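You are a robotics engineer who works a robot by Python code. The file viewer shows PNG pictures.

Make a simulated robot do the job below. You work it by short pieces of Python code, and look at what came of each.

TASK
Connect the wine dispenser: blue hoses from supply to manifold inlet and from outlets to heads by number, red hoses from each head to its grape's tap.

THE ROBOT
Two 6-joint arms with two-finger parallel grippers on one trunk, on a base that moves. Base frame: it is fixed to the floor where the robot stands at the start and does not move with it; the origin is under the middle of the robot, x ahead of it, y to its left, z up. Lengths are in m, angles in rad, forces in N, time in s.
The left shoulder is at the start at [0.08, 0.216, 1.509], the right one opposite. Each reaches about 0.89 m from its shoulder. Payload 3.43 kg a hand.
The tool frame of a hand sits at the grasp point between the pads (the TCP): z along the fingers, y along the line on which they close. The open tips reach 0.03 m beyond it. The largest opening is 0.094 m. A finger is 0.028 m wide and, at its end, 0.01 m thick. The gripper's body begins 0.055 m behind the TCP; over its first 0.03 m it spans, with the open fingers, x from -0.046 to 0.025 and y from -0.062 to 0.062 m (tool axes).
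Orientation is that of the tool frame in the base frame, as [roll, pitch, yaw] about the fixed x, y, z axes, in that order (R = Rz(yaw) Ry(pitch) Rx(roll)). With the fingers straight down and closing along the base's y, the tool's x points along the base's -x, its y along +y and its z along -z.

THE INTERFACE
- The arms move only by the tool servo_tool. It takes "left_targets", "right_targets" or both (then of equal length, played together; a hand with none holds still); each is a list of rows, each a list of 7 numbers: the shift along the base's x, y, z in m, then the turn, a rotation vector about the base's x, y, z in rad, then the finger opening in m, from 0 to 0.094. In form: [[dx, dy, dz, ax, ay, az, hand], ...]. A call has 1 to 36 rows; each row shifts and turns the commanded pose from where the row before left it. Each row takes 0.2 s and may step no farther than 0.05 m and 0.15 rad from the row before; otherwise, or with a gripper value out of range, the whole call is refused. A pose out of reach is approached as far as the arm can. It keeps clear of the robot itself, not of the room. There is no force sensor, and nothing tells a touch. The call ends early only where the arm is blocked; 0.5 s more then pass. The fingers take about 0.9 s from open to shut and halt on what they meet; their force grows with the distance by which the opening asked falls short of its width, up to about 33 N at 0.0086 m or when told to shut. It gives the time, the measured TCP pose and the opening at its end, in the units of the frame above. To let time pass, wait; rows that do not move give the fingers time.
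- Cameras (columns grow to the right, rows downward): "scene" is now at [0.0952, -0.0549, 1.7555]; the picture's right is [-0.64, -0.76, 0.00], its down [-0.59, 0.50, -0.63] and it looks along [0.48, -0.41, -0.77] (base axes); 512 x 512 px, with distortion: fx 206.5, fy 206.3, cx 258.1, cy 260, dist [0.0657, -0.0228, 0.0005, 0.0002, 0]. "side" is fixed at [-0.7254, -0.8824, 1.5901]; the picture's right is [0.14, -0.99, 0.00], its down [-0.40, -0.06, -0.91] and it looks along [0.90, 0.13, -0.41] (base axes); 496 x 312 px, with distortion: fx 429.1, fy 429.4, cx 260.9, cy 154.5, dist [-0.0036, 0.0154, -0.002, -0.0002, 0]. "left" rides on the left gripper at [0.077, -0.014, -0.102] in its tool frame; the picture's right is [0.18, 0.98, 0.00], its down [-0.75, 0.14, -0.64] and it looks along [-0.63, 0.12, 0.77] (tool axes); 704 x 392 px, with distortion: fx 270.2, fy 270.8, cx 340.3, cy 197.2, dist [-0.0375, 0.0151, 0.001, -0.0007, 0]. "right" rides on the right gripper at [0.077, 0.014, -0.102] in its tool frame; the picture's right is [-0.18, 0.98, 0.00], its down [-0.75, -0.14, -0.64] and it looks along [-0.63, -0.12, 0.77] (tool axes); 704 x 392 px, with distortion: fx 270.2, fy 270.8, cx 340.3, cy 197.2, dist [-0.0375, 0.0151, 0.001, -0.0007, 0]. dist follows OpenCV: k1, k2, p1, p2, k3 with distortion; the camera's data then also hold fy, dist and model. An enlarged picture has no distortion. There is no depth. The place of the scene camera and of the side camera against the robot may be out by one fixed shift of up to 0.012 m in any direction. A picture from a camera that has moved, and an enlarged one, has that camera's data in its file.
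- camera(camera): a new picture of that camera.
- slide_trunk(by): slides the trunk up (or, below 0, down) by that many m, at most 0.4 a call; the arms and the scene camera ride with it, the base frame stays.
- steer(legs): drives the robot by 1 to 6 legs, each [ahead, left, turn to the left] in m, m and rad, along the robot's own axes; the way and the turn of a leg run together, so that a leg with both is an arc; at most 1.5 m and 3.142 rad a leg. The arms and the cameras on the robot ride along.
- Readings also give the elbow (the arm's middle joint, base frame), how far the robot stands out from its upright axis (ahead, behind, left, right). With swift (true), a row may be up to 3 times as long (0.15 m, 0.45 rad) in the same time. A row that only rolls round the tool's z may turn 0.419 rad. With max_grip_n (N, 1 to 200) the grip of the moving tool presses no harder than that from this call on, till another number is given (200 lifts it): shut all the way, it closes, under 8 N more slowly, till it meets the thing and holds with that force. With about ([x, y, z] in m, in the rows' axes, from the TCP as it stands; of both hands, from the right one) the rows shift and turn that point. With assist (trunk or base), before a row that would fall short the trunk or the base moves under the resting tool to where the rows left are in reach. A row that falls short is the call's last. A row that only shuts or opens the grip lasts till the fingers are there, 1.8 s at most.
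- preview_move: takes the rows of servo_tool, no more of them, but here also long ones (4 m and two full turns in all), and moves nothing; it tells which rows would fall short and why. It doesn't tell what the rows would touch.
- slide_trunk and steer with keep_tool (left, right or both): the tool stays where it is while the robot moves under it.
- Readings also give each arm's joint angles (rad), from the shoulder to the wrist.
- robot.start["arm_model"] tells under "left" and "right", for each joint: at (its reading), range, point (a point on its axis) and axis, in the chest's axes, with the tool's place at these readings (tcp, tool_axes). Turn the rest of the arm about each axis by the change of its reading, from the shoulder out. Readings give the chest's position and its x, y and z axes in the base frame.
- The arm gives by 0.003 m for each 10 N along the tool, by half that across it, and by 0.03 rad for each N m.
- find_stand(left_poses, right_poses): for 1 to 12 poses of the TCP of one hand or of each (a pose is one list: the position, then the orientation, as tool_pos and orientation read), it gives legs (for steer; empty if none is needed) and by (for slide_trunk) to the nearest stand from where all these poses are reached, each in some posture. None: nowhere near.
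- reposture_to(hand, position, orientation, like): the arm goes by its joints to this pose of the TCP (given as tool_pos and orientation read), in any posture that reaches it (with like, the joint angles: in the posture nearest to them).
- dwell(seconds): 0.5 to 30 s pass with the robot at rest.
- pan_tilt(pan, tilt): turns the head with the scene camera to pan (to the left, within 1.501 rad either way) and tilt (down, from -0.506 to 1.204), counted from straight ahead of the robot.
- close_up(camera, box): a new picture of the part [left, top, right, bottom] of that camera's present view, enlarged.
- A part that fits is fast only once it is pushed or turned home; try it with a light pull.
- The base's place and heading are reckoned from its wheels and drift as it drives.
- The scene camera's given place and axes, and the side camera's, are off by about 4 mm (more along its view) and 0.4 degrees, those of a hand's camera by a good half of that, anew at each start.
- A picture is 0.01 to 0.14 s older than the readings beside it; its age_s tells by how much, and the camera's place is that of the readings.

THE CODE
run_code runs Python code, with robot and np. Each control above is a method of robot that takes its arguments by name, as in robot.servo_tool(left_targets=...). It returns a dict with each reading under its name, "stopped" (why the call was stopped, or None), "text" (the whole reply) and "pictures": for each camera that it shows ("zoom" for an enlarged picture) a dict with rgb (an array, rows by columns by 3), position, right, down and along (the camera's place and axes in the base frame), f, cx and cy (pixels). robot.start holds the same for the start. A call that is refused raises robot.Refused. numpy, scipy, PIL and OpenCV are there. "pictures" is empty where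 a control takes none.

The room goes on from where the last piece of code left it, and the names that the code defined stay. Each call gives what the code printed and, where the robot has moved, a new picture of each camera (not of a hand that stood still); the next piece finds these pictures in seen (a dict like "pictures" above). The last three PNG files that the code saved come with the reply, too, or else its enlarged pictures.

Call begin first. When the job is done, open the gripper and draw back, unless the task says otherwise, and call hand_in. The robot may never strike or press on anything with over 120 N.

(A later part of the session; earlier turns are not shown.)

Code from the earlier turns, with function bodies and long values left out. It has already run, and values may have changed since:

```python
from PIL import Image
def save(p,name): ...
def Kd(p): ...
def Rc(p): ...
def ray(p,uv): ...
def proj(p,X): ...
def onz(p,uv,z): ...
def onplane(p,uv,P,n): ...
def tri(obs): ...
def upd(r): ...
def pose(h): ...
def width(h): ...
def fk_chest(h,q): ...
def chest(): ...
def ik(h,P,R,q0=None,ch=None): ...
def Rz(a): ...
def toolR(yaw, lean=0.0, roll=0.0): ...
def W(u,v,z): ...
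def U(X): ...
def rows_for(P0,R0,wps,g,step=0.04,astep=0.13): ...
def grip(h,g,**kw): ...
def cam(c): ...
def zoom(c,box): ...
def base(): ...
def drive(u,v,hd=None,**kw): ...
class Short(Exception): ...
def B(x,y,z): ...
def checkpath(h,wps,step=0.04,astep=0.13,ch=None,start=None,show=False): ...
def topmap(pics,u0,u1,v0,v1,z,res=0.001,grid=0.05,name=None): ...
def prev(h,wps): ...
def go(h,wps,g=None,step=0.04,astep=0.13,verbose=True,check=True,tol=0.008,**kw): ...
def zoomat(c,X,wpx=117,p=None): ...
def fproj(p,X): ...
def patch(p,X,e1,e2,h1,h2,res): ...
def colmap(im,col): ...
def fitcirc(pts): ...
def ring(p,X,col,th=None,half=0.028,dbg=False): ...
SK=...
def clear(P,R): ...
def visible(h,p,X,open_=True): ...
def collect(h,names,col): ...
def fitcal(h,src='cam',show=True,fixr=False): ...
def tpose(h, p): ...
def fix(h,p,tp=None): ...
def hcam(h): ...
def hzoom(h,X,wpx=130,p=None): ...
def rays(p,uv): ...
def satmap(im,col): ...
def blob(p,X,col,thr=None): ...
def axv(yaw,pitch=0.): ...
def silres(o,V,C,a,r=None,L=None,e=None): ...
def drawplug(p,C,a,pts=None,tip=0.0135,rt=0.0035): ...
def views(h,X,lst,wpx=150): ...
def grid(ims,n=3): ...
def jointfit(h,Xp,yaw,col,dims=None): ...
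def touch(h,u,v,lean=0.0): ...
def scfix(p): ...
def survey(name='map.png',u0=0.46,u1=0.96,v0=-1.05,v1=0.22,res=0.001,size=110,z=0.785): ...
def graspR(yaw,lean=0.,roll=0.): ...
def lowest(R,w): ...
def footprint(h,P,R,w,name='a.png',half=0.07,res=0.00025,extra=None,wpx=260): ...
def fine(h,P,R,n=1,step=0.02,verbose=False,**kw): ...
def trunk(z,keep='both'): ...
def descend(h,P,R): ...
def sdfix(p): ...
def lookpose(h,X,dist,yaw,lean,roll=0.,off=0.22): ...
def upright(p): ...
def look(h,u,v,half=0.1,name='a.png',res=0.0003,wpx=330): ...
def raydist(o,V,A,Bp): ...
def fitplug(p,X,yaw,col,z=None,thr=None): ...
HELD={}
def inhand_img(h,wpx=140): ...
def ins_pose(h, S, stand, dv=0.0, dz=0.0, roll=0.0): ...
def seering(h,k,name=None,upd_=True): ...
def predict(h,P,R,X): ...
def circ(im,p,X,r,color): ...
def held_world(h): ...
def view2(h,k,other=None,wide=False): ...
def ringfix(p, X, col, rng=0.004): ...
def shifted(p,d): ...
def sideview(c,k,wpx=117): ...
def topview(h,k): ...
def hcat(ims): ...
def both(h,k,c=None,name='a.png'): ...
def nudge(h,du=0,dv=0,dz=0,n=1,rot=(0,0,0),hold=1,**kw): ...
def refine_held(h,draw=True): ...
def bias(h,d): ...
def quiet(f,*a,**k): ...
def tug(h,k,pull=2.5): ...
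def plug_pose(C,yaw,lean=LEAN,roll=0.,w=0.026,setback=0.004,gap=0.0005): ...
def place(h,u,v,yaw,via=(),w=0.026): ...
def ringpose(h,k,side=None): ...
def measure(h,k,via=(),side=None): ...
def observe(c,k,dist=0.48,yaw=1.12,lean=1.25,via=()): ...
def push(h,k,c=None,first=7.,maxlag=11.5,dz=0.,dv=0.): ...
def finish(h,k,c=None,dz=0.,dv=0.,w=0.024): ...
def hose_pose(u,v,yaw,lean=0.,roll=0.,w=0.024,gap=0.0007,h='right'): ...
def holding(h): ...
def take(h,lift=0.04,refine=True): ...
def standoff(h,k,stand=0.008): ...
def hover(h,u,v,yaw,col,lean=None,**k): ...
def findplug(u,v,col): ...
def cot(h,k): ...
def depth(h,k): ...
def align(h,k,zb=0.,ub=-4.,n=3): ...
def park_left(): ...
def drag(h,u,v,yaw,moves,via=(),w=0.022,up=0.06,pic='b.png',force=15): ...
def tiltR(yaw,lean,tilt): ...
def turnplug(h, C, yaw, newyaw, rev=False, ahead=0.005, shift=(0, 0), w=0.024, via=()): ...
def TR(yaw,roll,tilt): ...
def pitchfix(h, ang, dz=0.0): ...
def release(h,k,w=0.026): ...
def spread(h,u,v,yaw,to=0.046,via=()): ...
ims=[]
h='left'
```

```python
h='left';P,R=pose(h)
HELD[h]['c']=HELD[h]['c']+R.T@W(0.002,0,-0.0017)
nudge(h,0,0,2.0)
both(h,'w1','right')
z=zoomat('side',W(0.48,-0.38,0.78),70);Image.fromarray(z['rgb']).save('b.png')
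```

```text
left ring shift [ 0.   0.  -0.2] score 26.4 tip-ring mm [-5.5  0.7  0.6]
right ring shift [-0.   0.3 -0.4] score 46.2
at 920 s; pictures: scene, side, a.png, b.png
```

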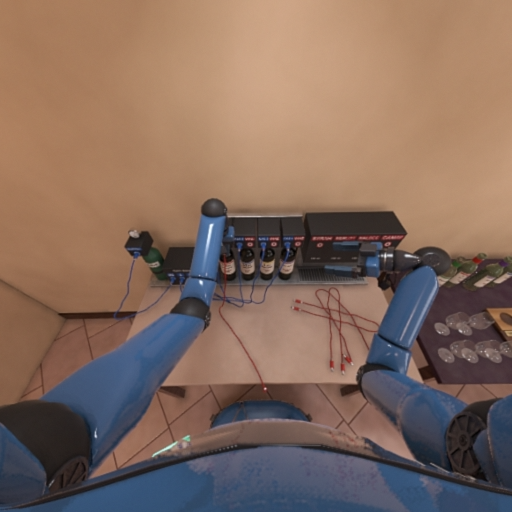

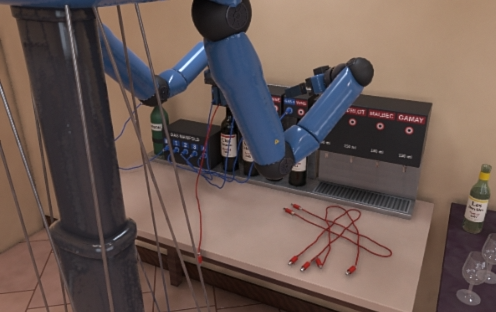

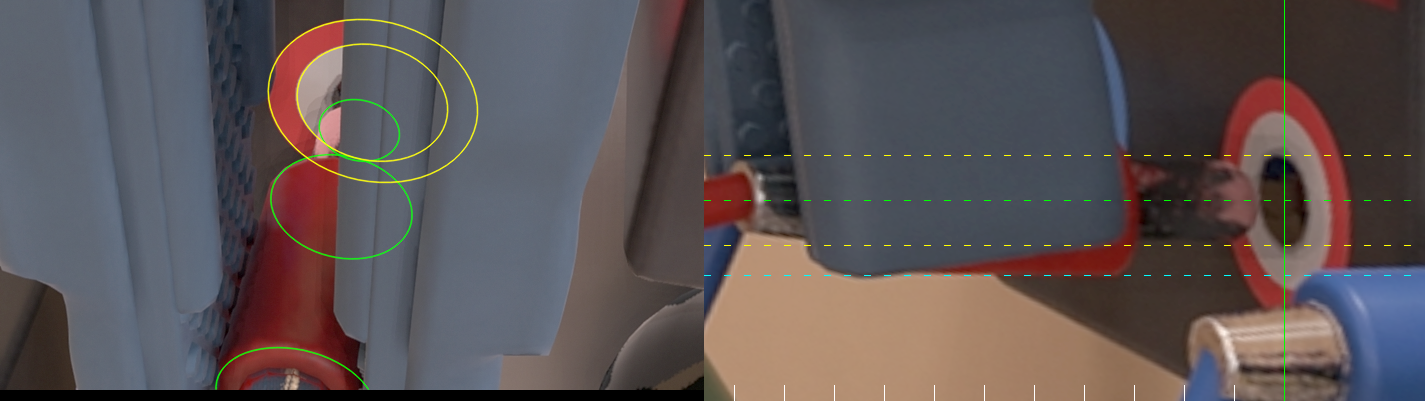

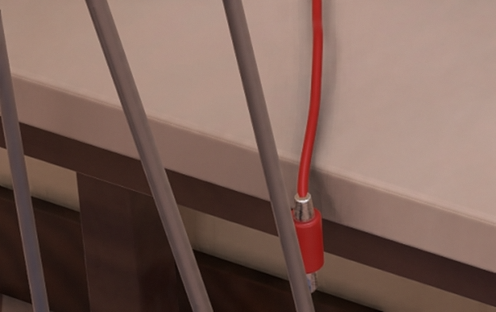

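```python
finish('left','w1','right',dv=-0.6)
```

```text
7:1.9(lag 1.2) 12:5.8(lag 1.8) 16:7.5(lag 4.8) 19:8.6(lag 6.0) 22:13.0(lag 5.1) 24:13.1(lag 6.8) off [11.8 -0.7  1.1] w 0.0137
tug: depth home 13.1 pulled 13.2 neutral 13.2
at 929 s; pictures: scene, left, side, a.png
```

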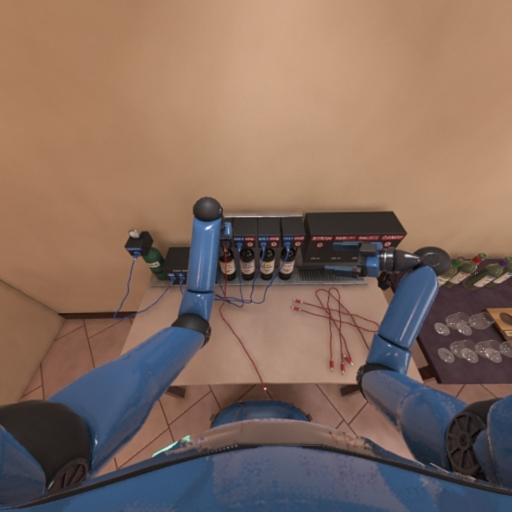

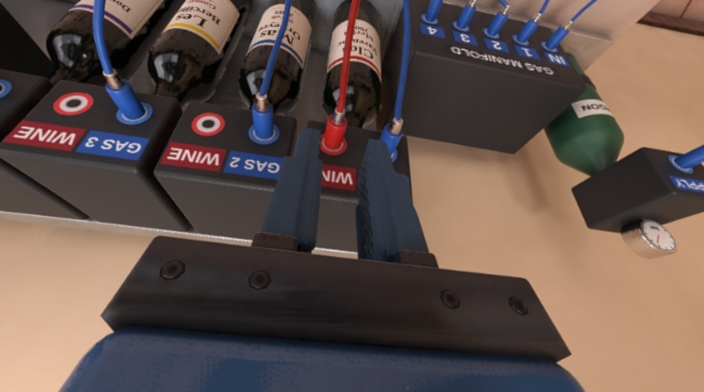

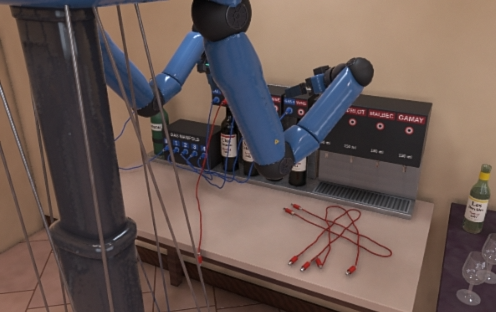

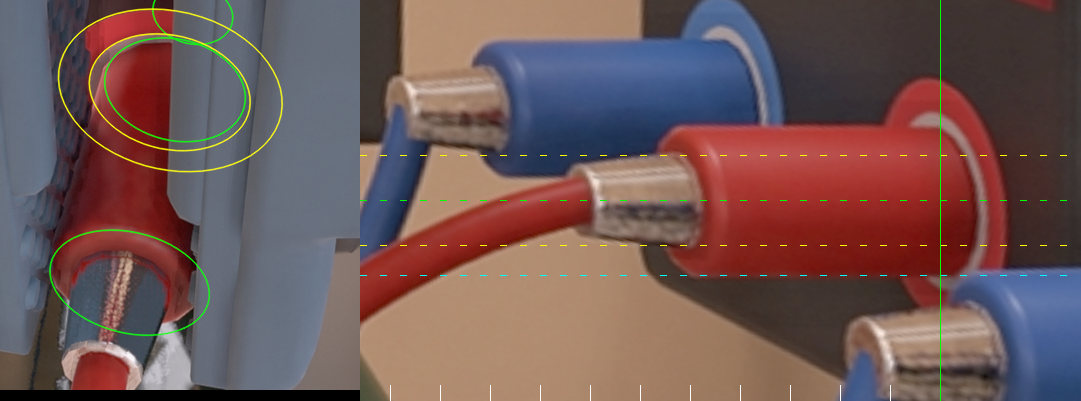

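```python
go('left',[(W(0.78,-0.20,1.22),graspR(0,0.5)),(W(0.66,0.02,1.16),graspR(0,0.5)),(W(0.60,0.08,1.05),graspR(0,0.5))])
go('right',[(W(0.66,-0.80,1.2),graspR(0.6,0.9)),(W(0.56,-0.97,1.10),graspR(0,0.7))])
survey(u0=0.40,v0=-1.0,v1=0.0)
z=zoomat('side',W(0.68,-0.33,0.93),230);Image.fromarray(z['rgb']).save('b.png')
```

```text
left at [0.603  0.0793 1.0504] err [ 3.  -0.7  0.4] ang [-0.     0.    -0.004] w 0.0233 q [0.929, -0.051, 0.0, 2.019, 0.394, -1.648, -0.834]
right at [ 0.5601 -0.9686  1.0988] err [ 0.1  1.4 -1.2] ang [0.001 0.004 0.   ] w 0.0938 q [1.241, 0.106, 0.0, 1.92, 0.661, -1.724, -1.035]
at 936 s; pictures: scene, right, left, side, map.png, b.png
```

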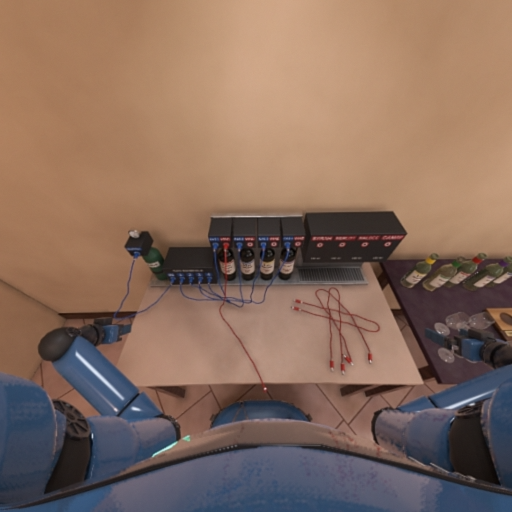

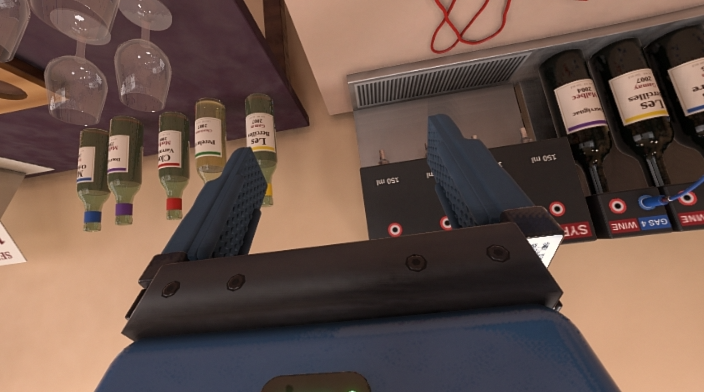

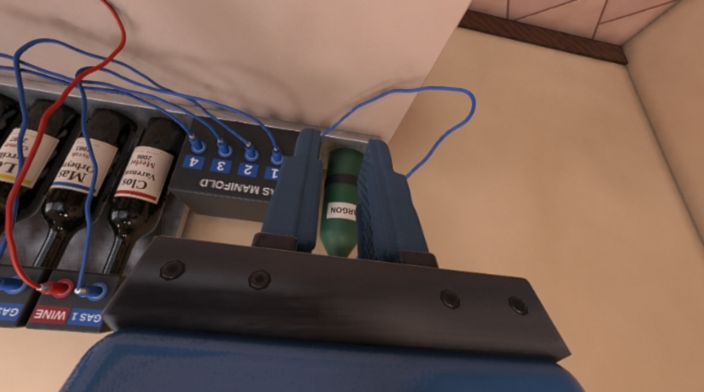

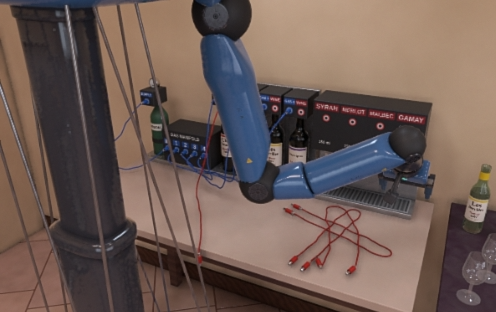

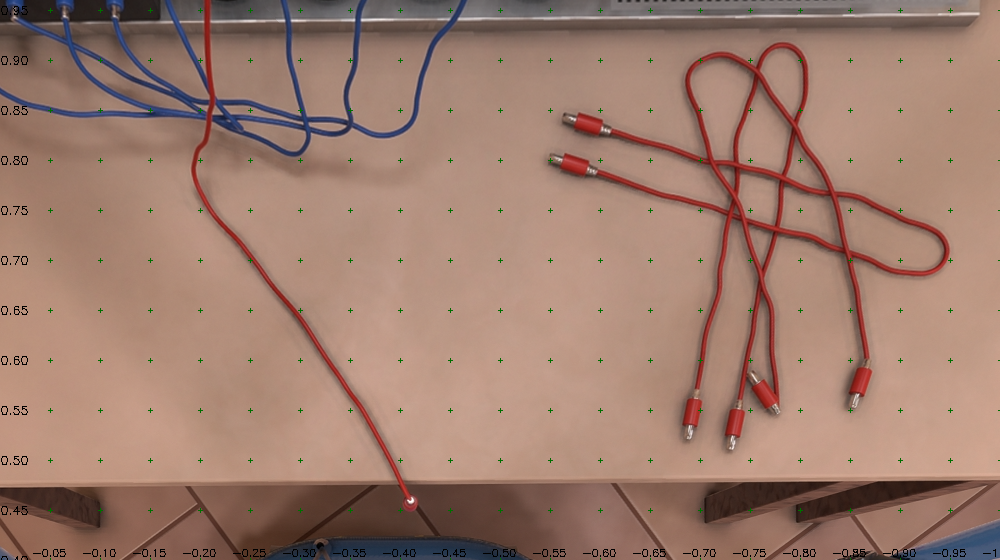

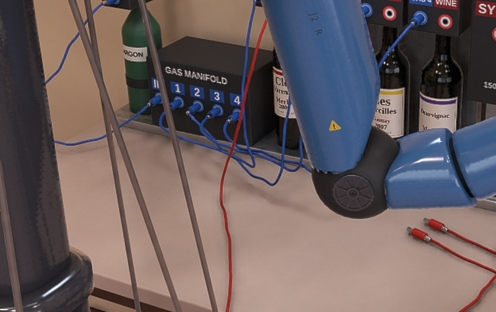

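```python
h='right'
Pg,Rg=hose_pose(0.520,-0.378,0.5,w=0.03,h=h,gap=0.0004)
go(h,[(W(0.56,-0.7,1.0),graspR(0.3,0.3)),(W(0.53,-0.42,0.92),graspR(0.5,0.0)),(Pg+[0,0,0.05],Rg)],g=0.03)
footprint(h,Pg,Rg,0.03,name='a.png')
print(prev(h,[(Pg,Rg),(Pg+W(0,0,0.14),Rg),(W(0.66,-0.44,0.94),graspR(1.8)),(W(0.66,-0.36,0.81),graspR(1.8))]))
```

```text
Traceback (most recent call last):
  File "code118", line 3, in <module>
    go(h,[(W(0.56,-0.7,1.0),graspR(0.3,0.3)),(W(0.53,-0.42,0.92),graspR(0.5,0.0)),(Pg+[0,0,0.05],Rg)],g=0.03)
    ~~^^^^^^^^^^^^^^^^^^^^^^^^^^^^^^^^^^^^^^^^^^^^^^^^^^^^^^^^^^^^^^^^^^^^^^^^^^^^^^^^^^^^^^^^^^^^^^^^^^^^^^^
  File "code11", line 9, in go
    if t: raise Short(t)
          ^^^^^^^^^^^^^^
Short: right hand would fall short: row 1, 2, 3 (row 1: the arm would meet the robot's body; short by 0.111 m and 0.175 rad; another posture of the arm reaches the last pose; with assist the robot looks for a place from which the rows are in reach)
at 936 s; pictures: scene, side
```

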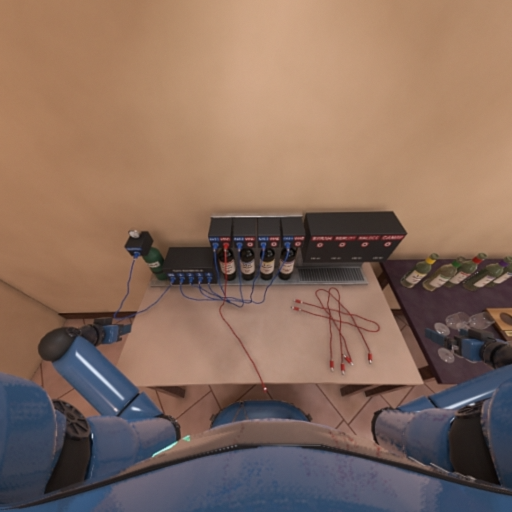

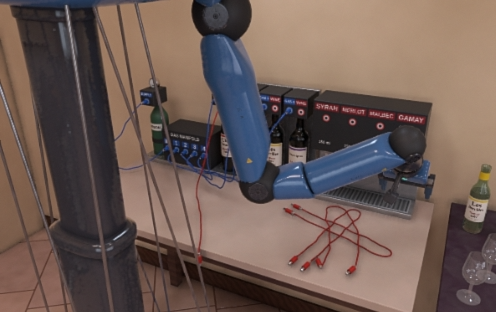

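```python
h='right'
for via in [[(W(0.66,-0.75,1.02),graspR(0.2,0.4)),(W(0.64,-0.45,0.92),graspR(0.5,0.0))],[(W(0.66,-0.75,0.98),graspR(0.2,0.2)),(W(0.60,-0.42,0.88),graspR(0.5,0.0))]]:
    print(prev(h,via+[(Pg+[0,0,0.05],Rg),(Pg,Rg),(Pg+W(0.02,0,0.13),Rg),(W(0.66,-0.44,0.93),graspR(1.8)),(W(0.66,-0.36,0.81),graspR(1.8))]))
```

```text
None
None
at 936 s; pictures: scene, side
```

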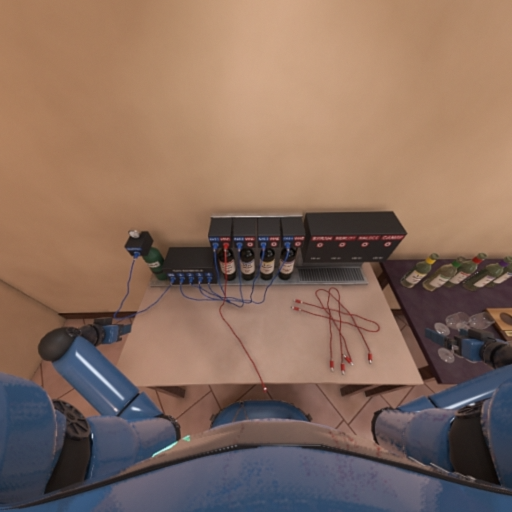

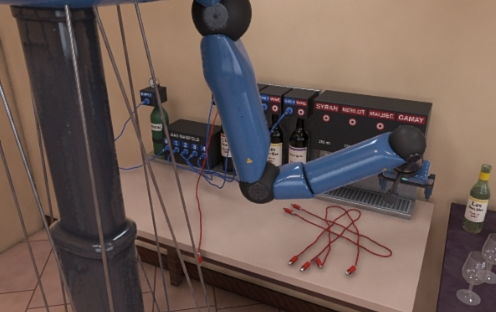

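```python
go(h,[(W(0.66,-0.75,1.02),graspR(0.2,0.4)),(W(0.64,-0.45,0.92),graspR(0.5,0.0)),(Pg+[0,0,0.05],Rg)],g=0.03)
footprint(h,Pg,Rg,0.03,name='a.png')
```

```text
right at [ 0.5204 -0.3799  0.8579] err [ 0.4 -1.9 -2.5] ang [ 0.003 -0.008  0.001] w 0.0338 q [-0.833, -0.093, 0.0, 1.534, -0.002, -1.433, 0.328]
at 940 s; pictures: scene, right, side, a.png
```

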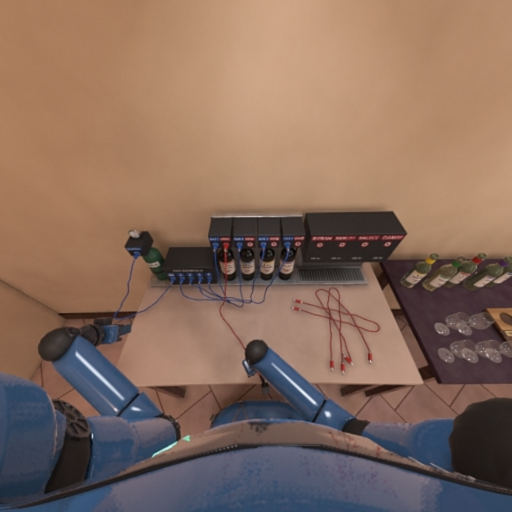

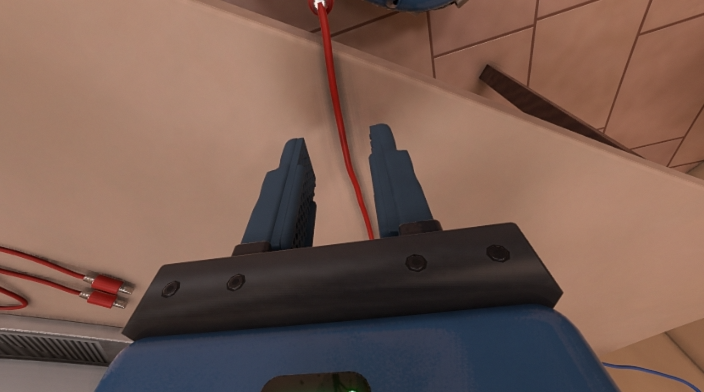

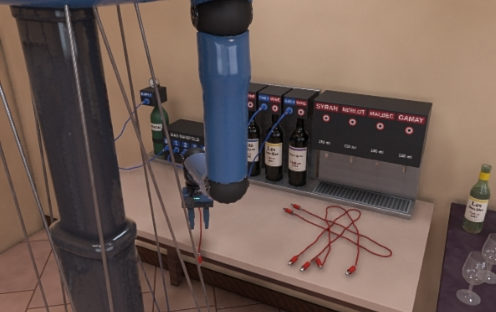

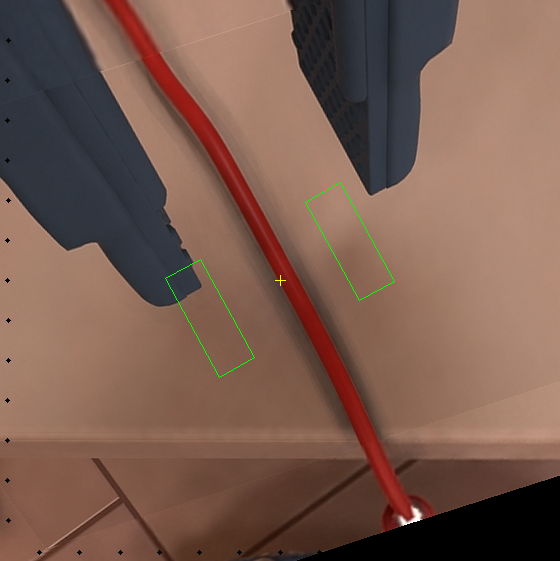

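```python
descend(h,Pg,Rg);grip(h,0.0,max_grip_n=15);print(width(h))
assert 0.002<width(h)<0.007
go(h,[(Pg+W(0,0,0.06),Rg),(Pg+W(0.015,0,0.125),Rg),(W(0.60,-0.42,0.935),graspR(1.0))],step=0.015,astep=0.08)
z=zoomat('side',W(0.56,-0.44,0.86),130);Image.fromarray(z['rgb']).save('b.png')
```

```text
fine err [-0.   0.7  0.5] [ 0.001 -0.006 -0.006]
0.0042
right at [ 0.6002 -0.4186  0.9364] err [0.2 1.4 1.4] ang [-0.002  0.008  0.002] w 0.0042 q [-0.583, -0.01, 0.0, 1.695, 0.0, -1.691, -0.421]
at 948 s; pictures: scene, right, side, b.png
```

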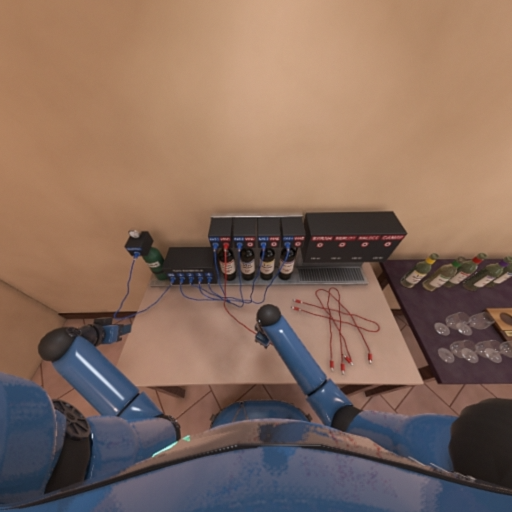

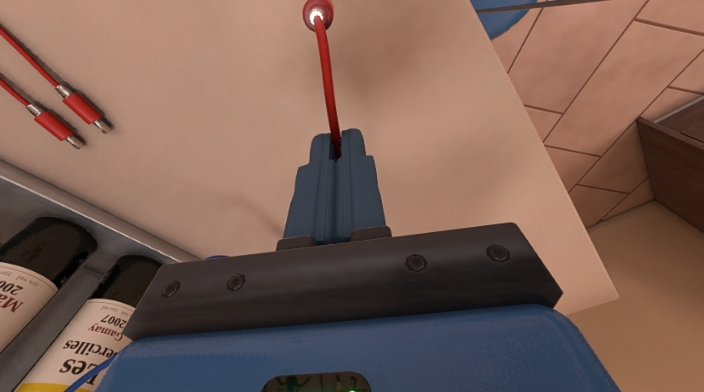

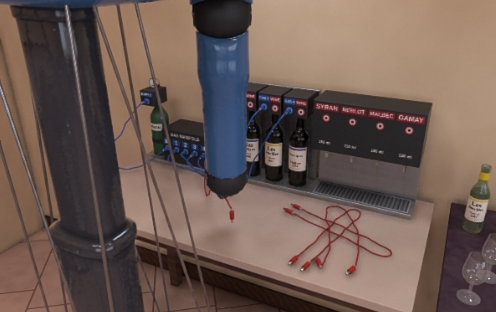

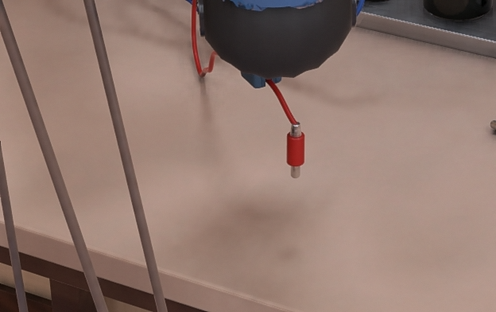

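```python
go(h,[(W(0.68,-0.49,0.925),graspR(1.85))],step=0.015,astep=0.08)
robot.dwell(seconds=1.0)
Pe,Re=hose_pose(0.645,-0.42,1.85,w=0.03,h=h,gap=0.003)
go(h,[(W(0.675,-0.48,0.895),None),(W(0.655,-0.44,0.855),None),(Pe,Re)],step=0.012)
grip(h,0.03)
go(h,[(Pe+W(0,0,0.07),Re)],step=0.02)
look(h,0.66,-0.50,0.1)
```

```text
right at [ 0.6792 -0.4911  0.9249] err [-0.8 -1.1 -0.1] ang [0.007 0.    0.005] w 0.0042 q [-0.312, 0.099, 0.0, 1.529, 0.007, -1.627, -1.543]
right at [ 0.6455 -0.4186  0.8119] err [ 0.5  1.4 -1.1] ang [ 0.007  0.001 -0.006] w 0.0042 q [-0.52, 0.178, 0.0, 1.063, 0.005, -1.239, -1.328]
right at [ 0.6451 -0.4201  0.8844] err [ 0.1 -0.1  1.4] ang [-0.004  0.001  0.003] w 0.0301 q [-0.518, 0.106, 0.0, 1.393, -0.003, -1.501, -1.335]
at 958 s; pictures: scene, right, side, a.png
```

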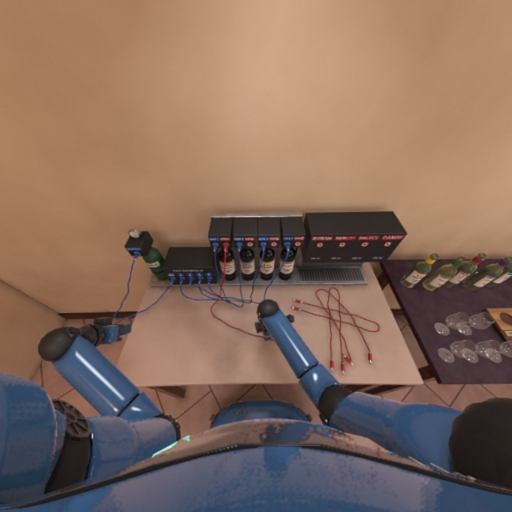

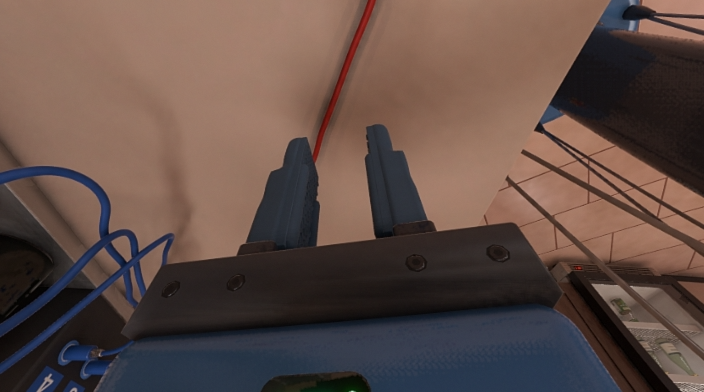

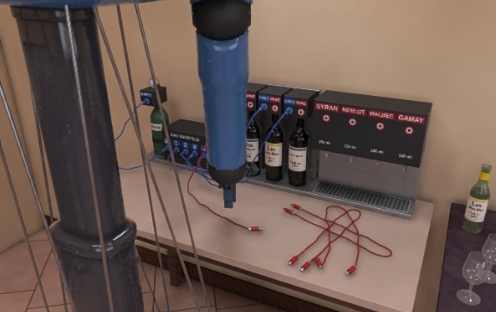

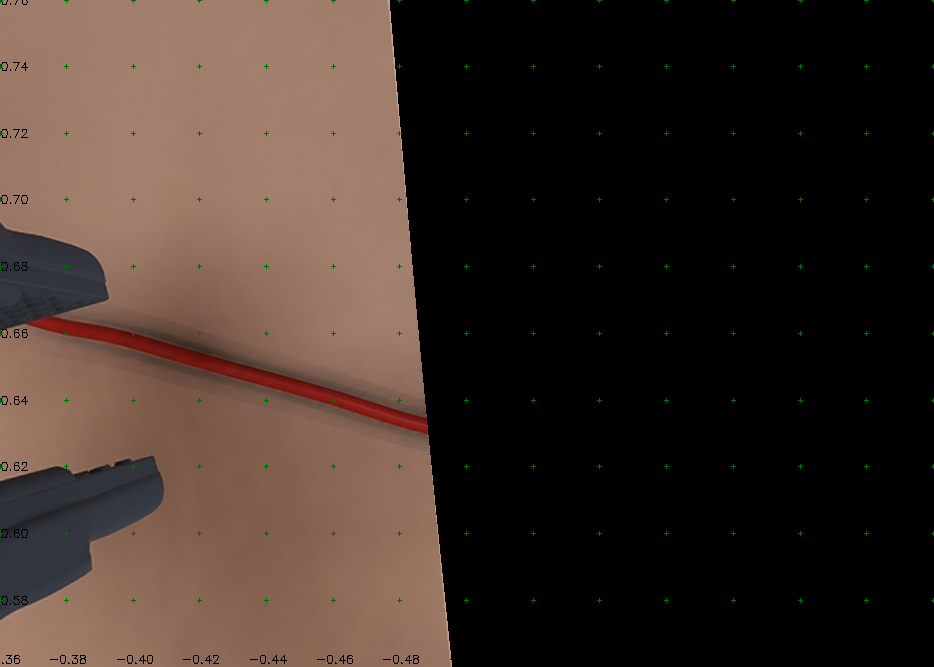

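```python
go(h,[(W(0.63,-0.50,0.90),graspR(0.4,0.1)),(W(0.63,-0.52,0.90),graspR(-1.0,0.15))])
look(h,0.63,-0.53,0.08)
```

```text
right at [ 0.6301 -0.5197  0.9001] err [0.1 0.3 0.1] ang [0.004 0.007 0.001] w 0.0301 q [-0.37, -0.068, 0.0, 1.635, -0.143, -1.543, 1.37]
at 963 s; pictures: scene, right, side, a.png
```

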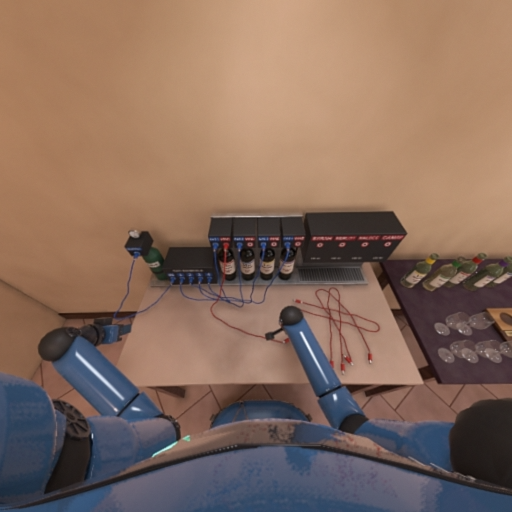

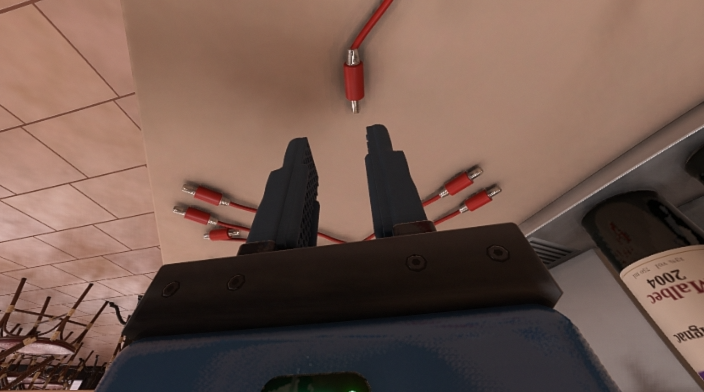

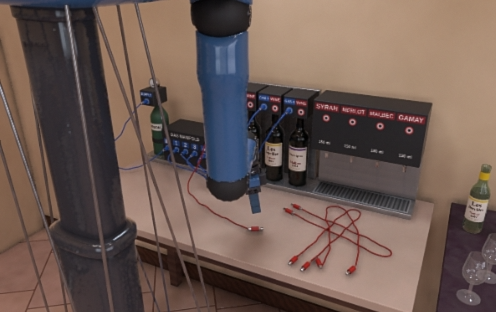

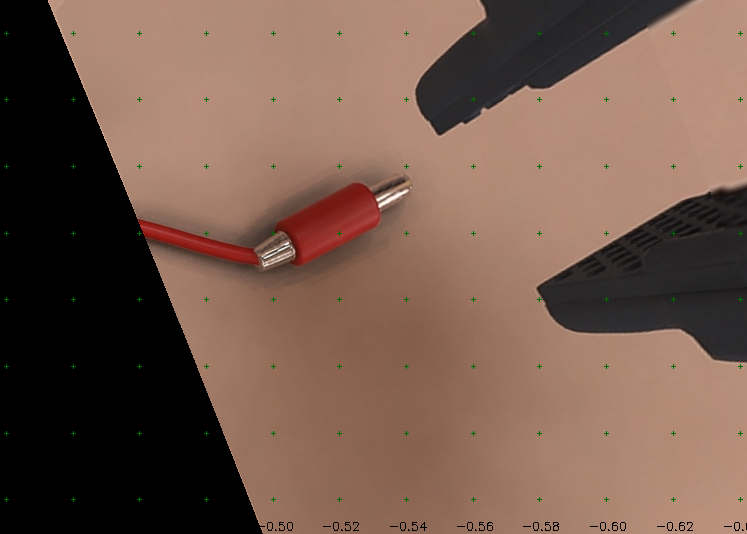

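```python
hover('right',0.643,-0.5165,-1.11,'r')
```

```text
plug [ 0.6428 -0.5154  0.7875] -1.1 med 0.076 reach None c [-0.0055  0.      0.0259]
at 964 s; pictures: scene, right, side, a.png
```

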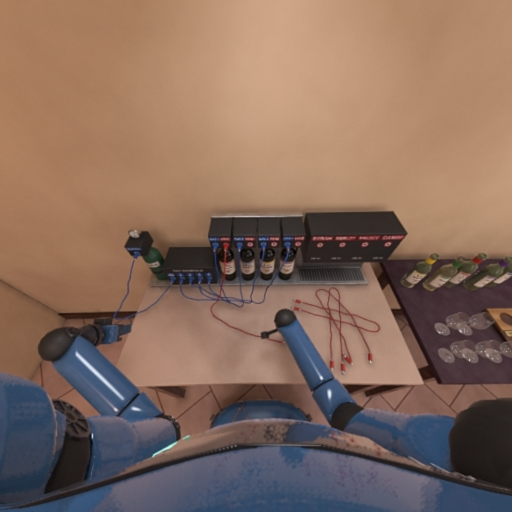

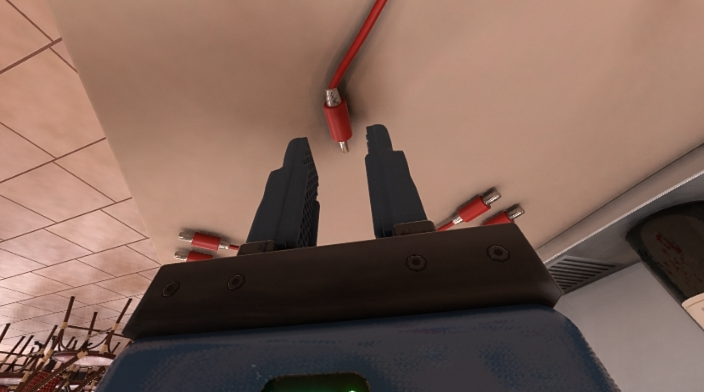

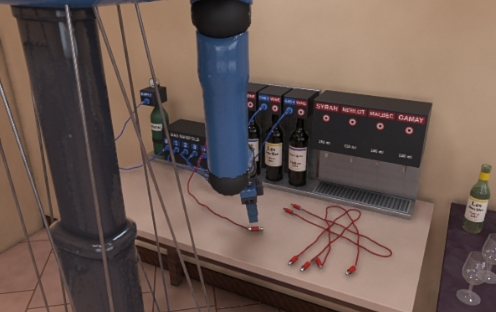

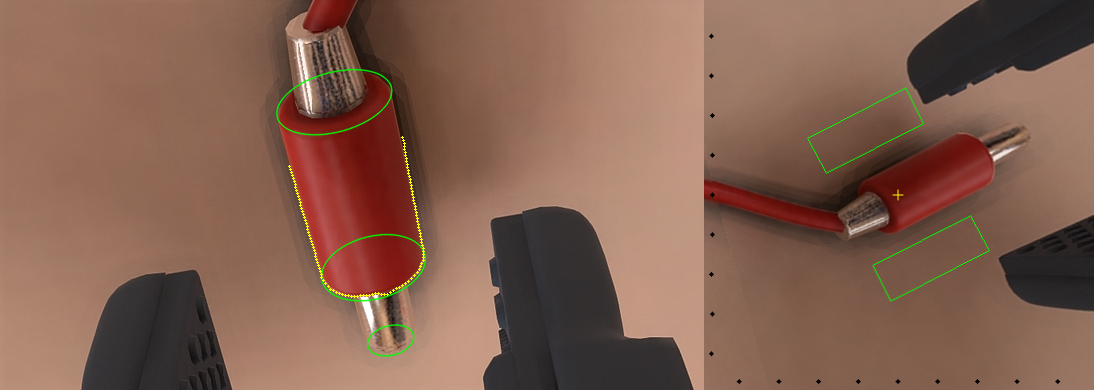

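```python
h='right';take(h)
v=-0.7376
wp=[(W(0.66,-0.58,0.93),graspR(-0.7,0.15)),(W(0.69,-0.66,1.02),tiltR(-0.3,0.15,0.15)),(W(0.72,-0.71,1.09),tiltR(0,0.15,0.25)),(W(0.79,v,1.17),graspR(0,0.5)),(W(0.84,v,1.15),graspR(0,0.3))]
print(prev(h,wp+[ringpose(h,'Merlot'),ins_pose(h,SK['Merlot'],0.03),ins_pose(h,SK['Merlot'],-0.022)]))
for d in(0.5,0.55,0.6):
  for yaw in(-1.12,-1.0):
    Pl,Rl=lookpose('left',SK['Merlot']-W(0.02,0,0),d,yaw,1.15);print(d,yaw,U(Pl),clear(Pl,Rl),prev('left',[(W(0.66,-0.1,1.2),graspR(-0.5,0.9)),(Pl,Rl)]))
```

```text
grasp err [-0.5  0.3 -0.1]
width 0.0134 c [-0.0059  0.      0.026 ] lean 0.156
held shift y,up mm -0.07 -0.25 res 0.02
held shift y,up mm 0.04 0.09 res 0.03
right hand would fall short: row 6 (row 6: joint 5 at its end (1 is at the shoulder); short by 0.02 m and 0.035 rad; another posture of the arm reaches the last pose; with assist the robot looks for a place from which the rows are in reach)
0.5 -1.12 [ 0.764  -0.4026  1.2346] (np.float64(0.0906048880707192), np.float64(0.39801129212919983)) None
0.5 -1.0 [ 0.7249 -0.4225  1.2346] (np.float64(0.12971503433833054), np.float64(0.39801129212919983)) None
0.55 -1.12 [ 0.7426 -0.3585  1.2445] (np.float64(0.11195132513654027), np.float64(0.4079837781790785)) None
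0.55 -1.0 [ 0.6984 -0.3812  1.2445] (np.float64(0.15618736359395313), np.float64(0.4079837781790785)) None
0.6 -1.12 [ 0.7213 -0.3144  1.2545] (np.float64(0.13329776220236111), np.float64(0.41795626422895715)) None
0.6 -1.0 [ 0.672  -0.34    1.2545] (np.float64(0.18265969284957562), np.float64(0.41795626422895715)) None
at 968 s; pictures: scene, right, side, b.png
```

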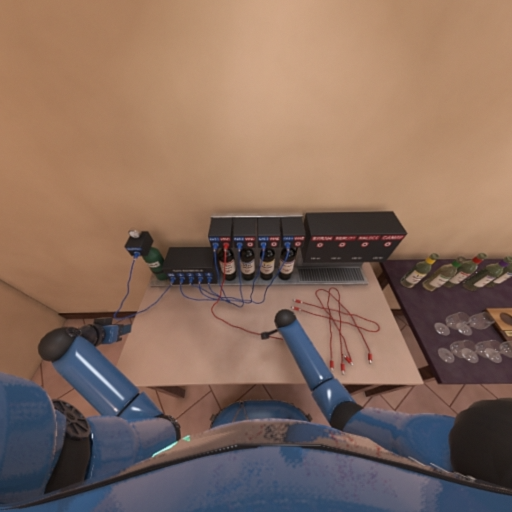

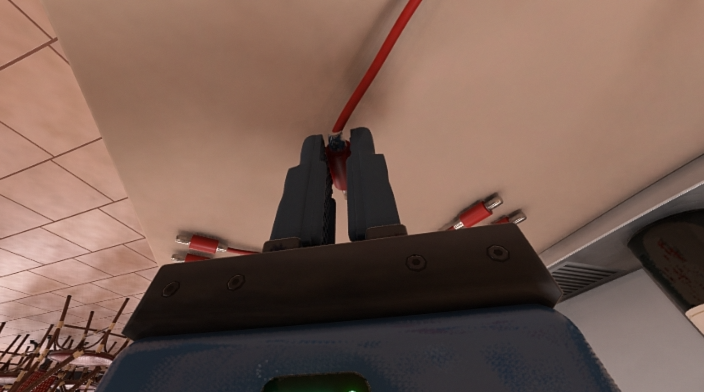

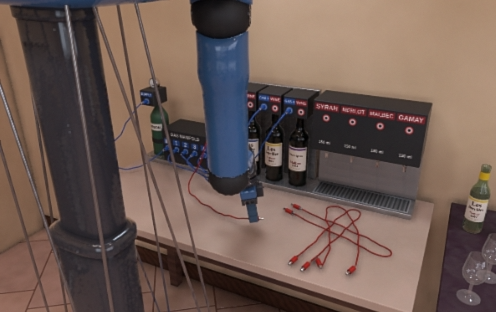

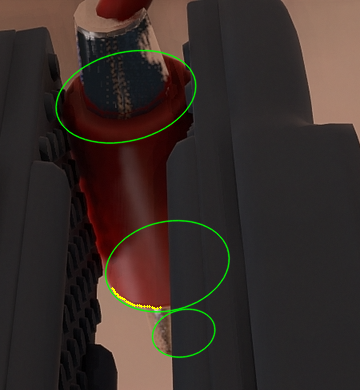

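```python
t=prev(h,wp+[ins_pose(h,SK['Merlot'],0.03),ins_pose(h,SK['Merlot'],-0.022)]);print(t)
assert t is None
go(h,wp,step=0.03,astep=0.1)
standoff(h,'Merlot')
observe('left','Merlot',dist=0.52,yaw=-1.12,lean=1.15,via=[(W(0.66,-0.1,1.2),graspR(-0.5,0.9))])
both(h,'Merlot','left')
```

```text
None
right at [ 0.8414 -0.7378  1.1498] err [ 1.4 -0.2 -0.2] ang [0.004 0.003 0.001] w 0.0134 q [0.26, 0.494, 0.0, 1.653, 0.084, -1.862, -0.227]
fine err [-0.4  0.8  0.7] [ 0.    -0.003  0.002]
observer [ 0.7554 -0.3849  1.2386] [0.099 0.402]
right ring shift [-0.  -1.1  1. ] score 27.2 tip-ring mm [-8.6  2.  -0.4]
left ring shift [-0.   3.  -2.4] score 59.7
at 980 s; pictures: scene, right, left, side, a.png
```

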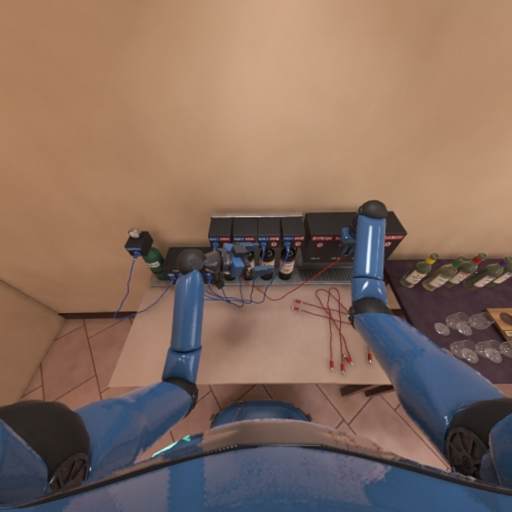

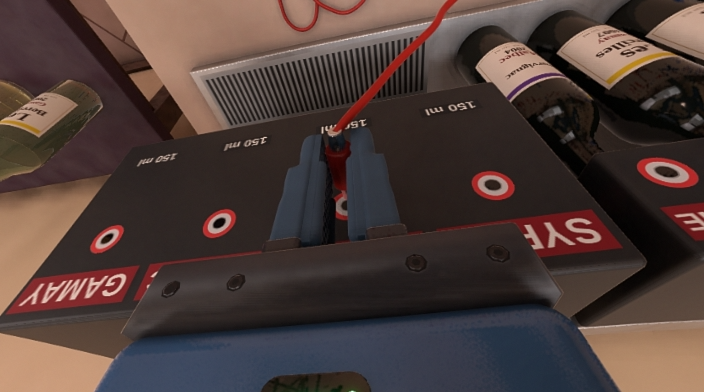

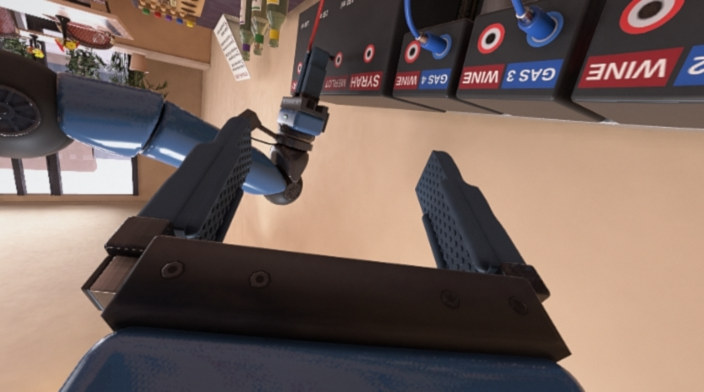

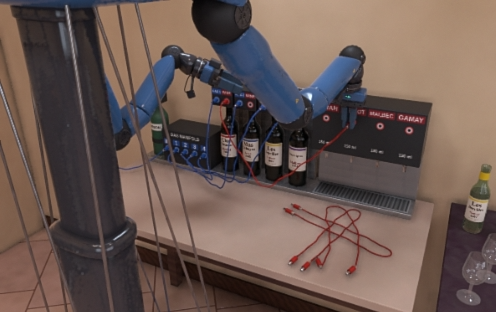

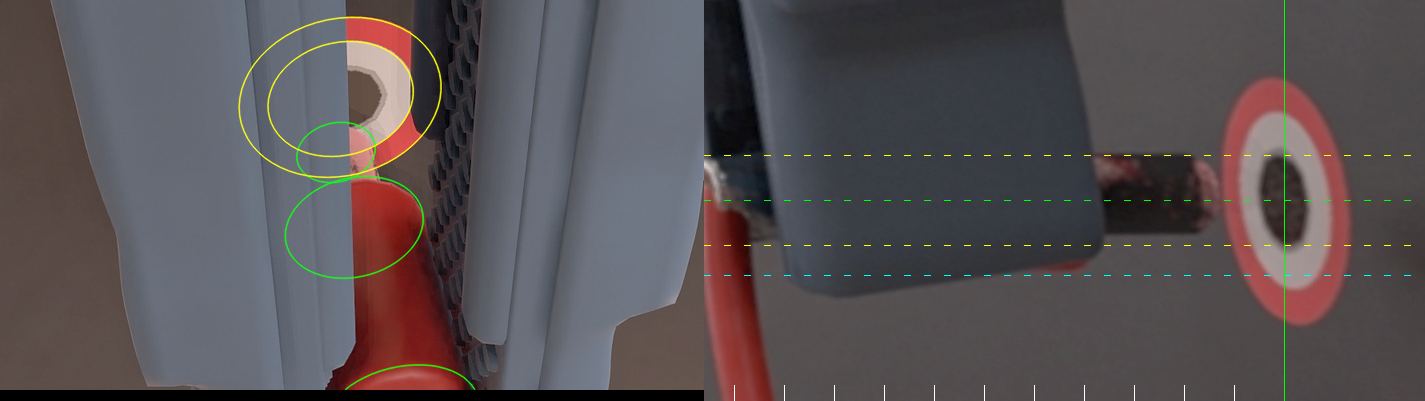

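```python
align(h,'Merlot',zb=-0.9)
both(h,'Merlot','left')
```

```text
align (-8.6 2.0 -0.4) (-4.2 -0.2 -1.4)
right ring shift [-0.  -0.4  0.1] score 24.9 tip-ring mm [-4.4 -0.2 -1.2]
left ring shift [ 0.   2.  -1.8] score 54.7
at 980 s; pictures: scene, right, side, a.png
```

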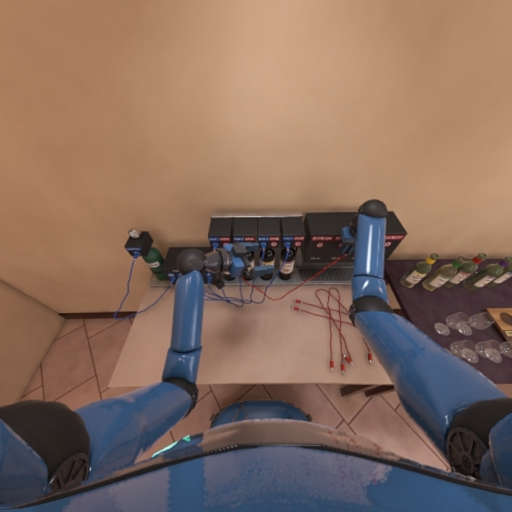

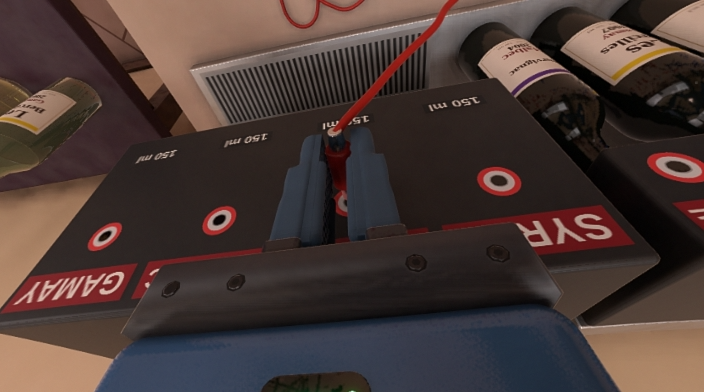

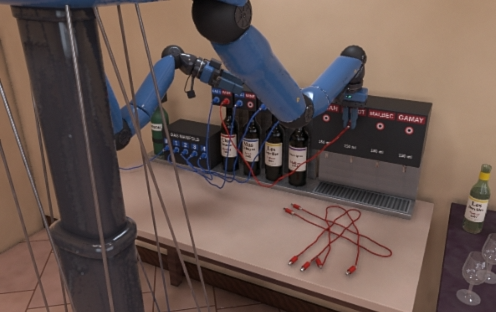

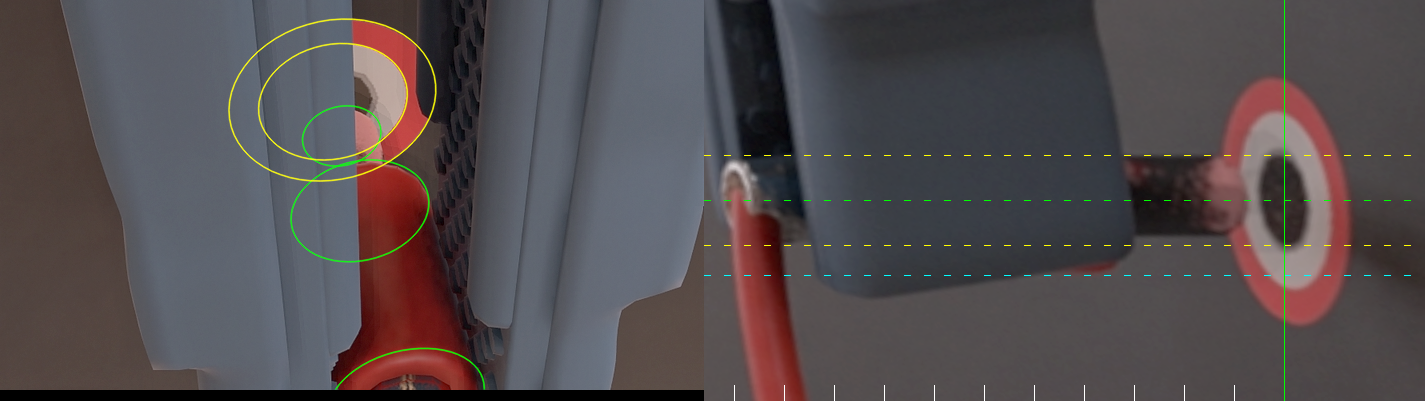

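```python
finish('right','Merlot','left',dz=-0.3)
for k in['Syrah','Malbec','Gamay']: seering('right',k)
```

```text
7:1.1(lag -0.2) 12:3.4(lag 1.7) 16:7.1(lag 2.0) 19:7.7(lag 4.8) 22:8.3(lag 6.2) 24:12.3(lag 4.6) 26:12.7(lag 6.4) off [15.  -0.4 -1.9] w 0.0134
tug: depth home 12.7 pulled 13.0 neutral 13.0
right Syrah [ 0.9319 -0.6465  1.105 ] d [ 1.7 -0.1 -0.5] n 120
right Malbec [ 0.9315 -0.8299  1.1046] d [ 1.2 -0.9 -1. ] n 120
right Gamay [ 0.9311 -0.9214  1.1046] d [ 0.9 -0.8 -1. ] n 120
at 989 s; pictures: scene, right, side, a.png
```

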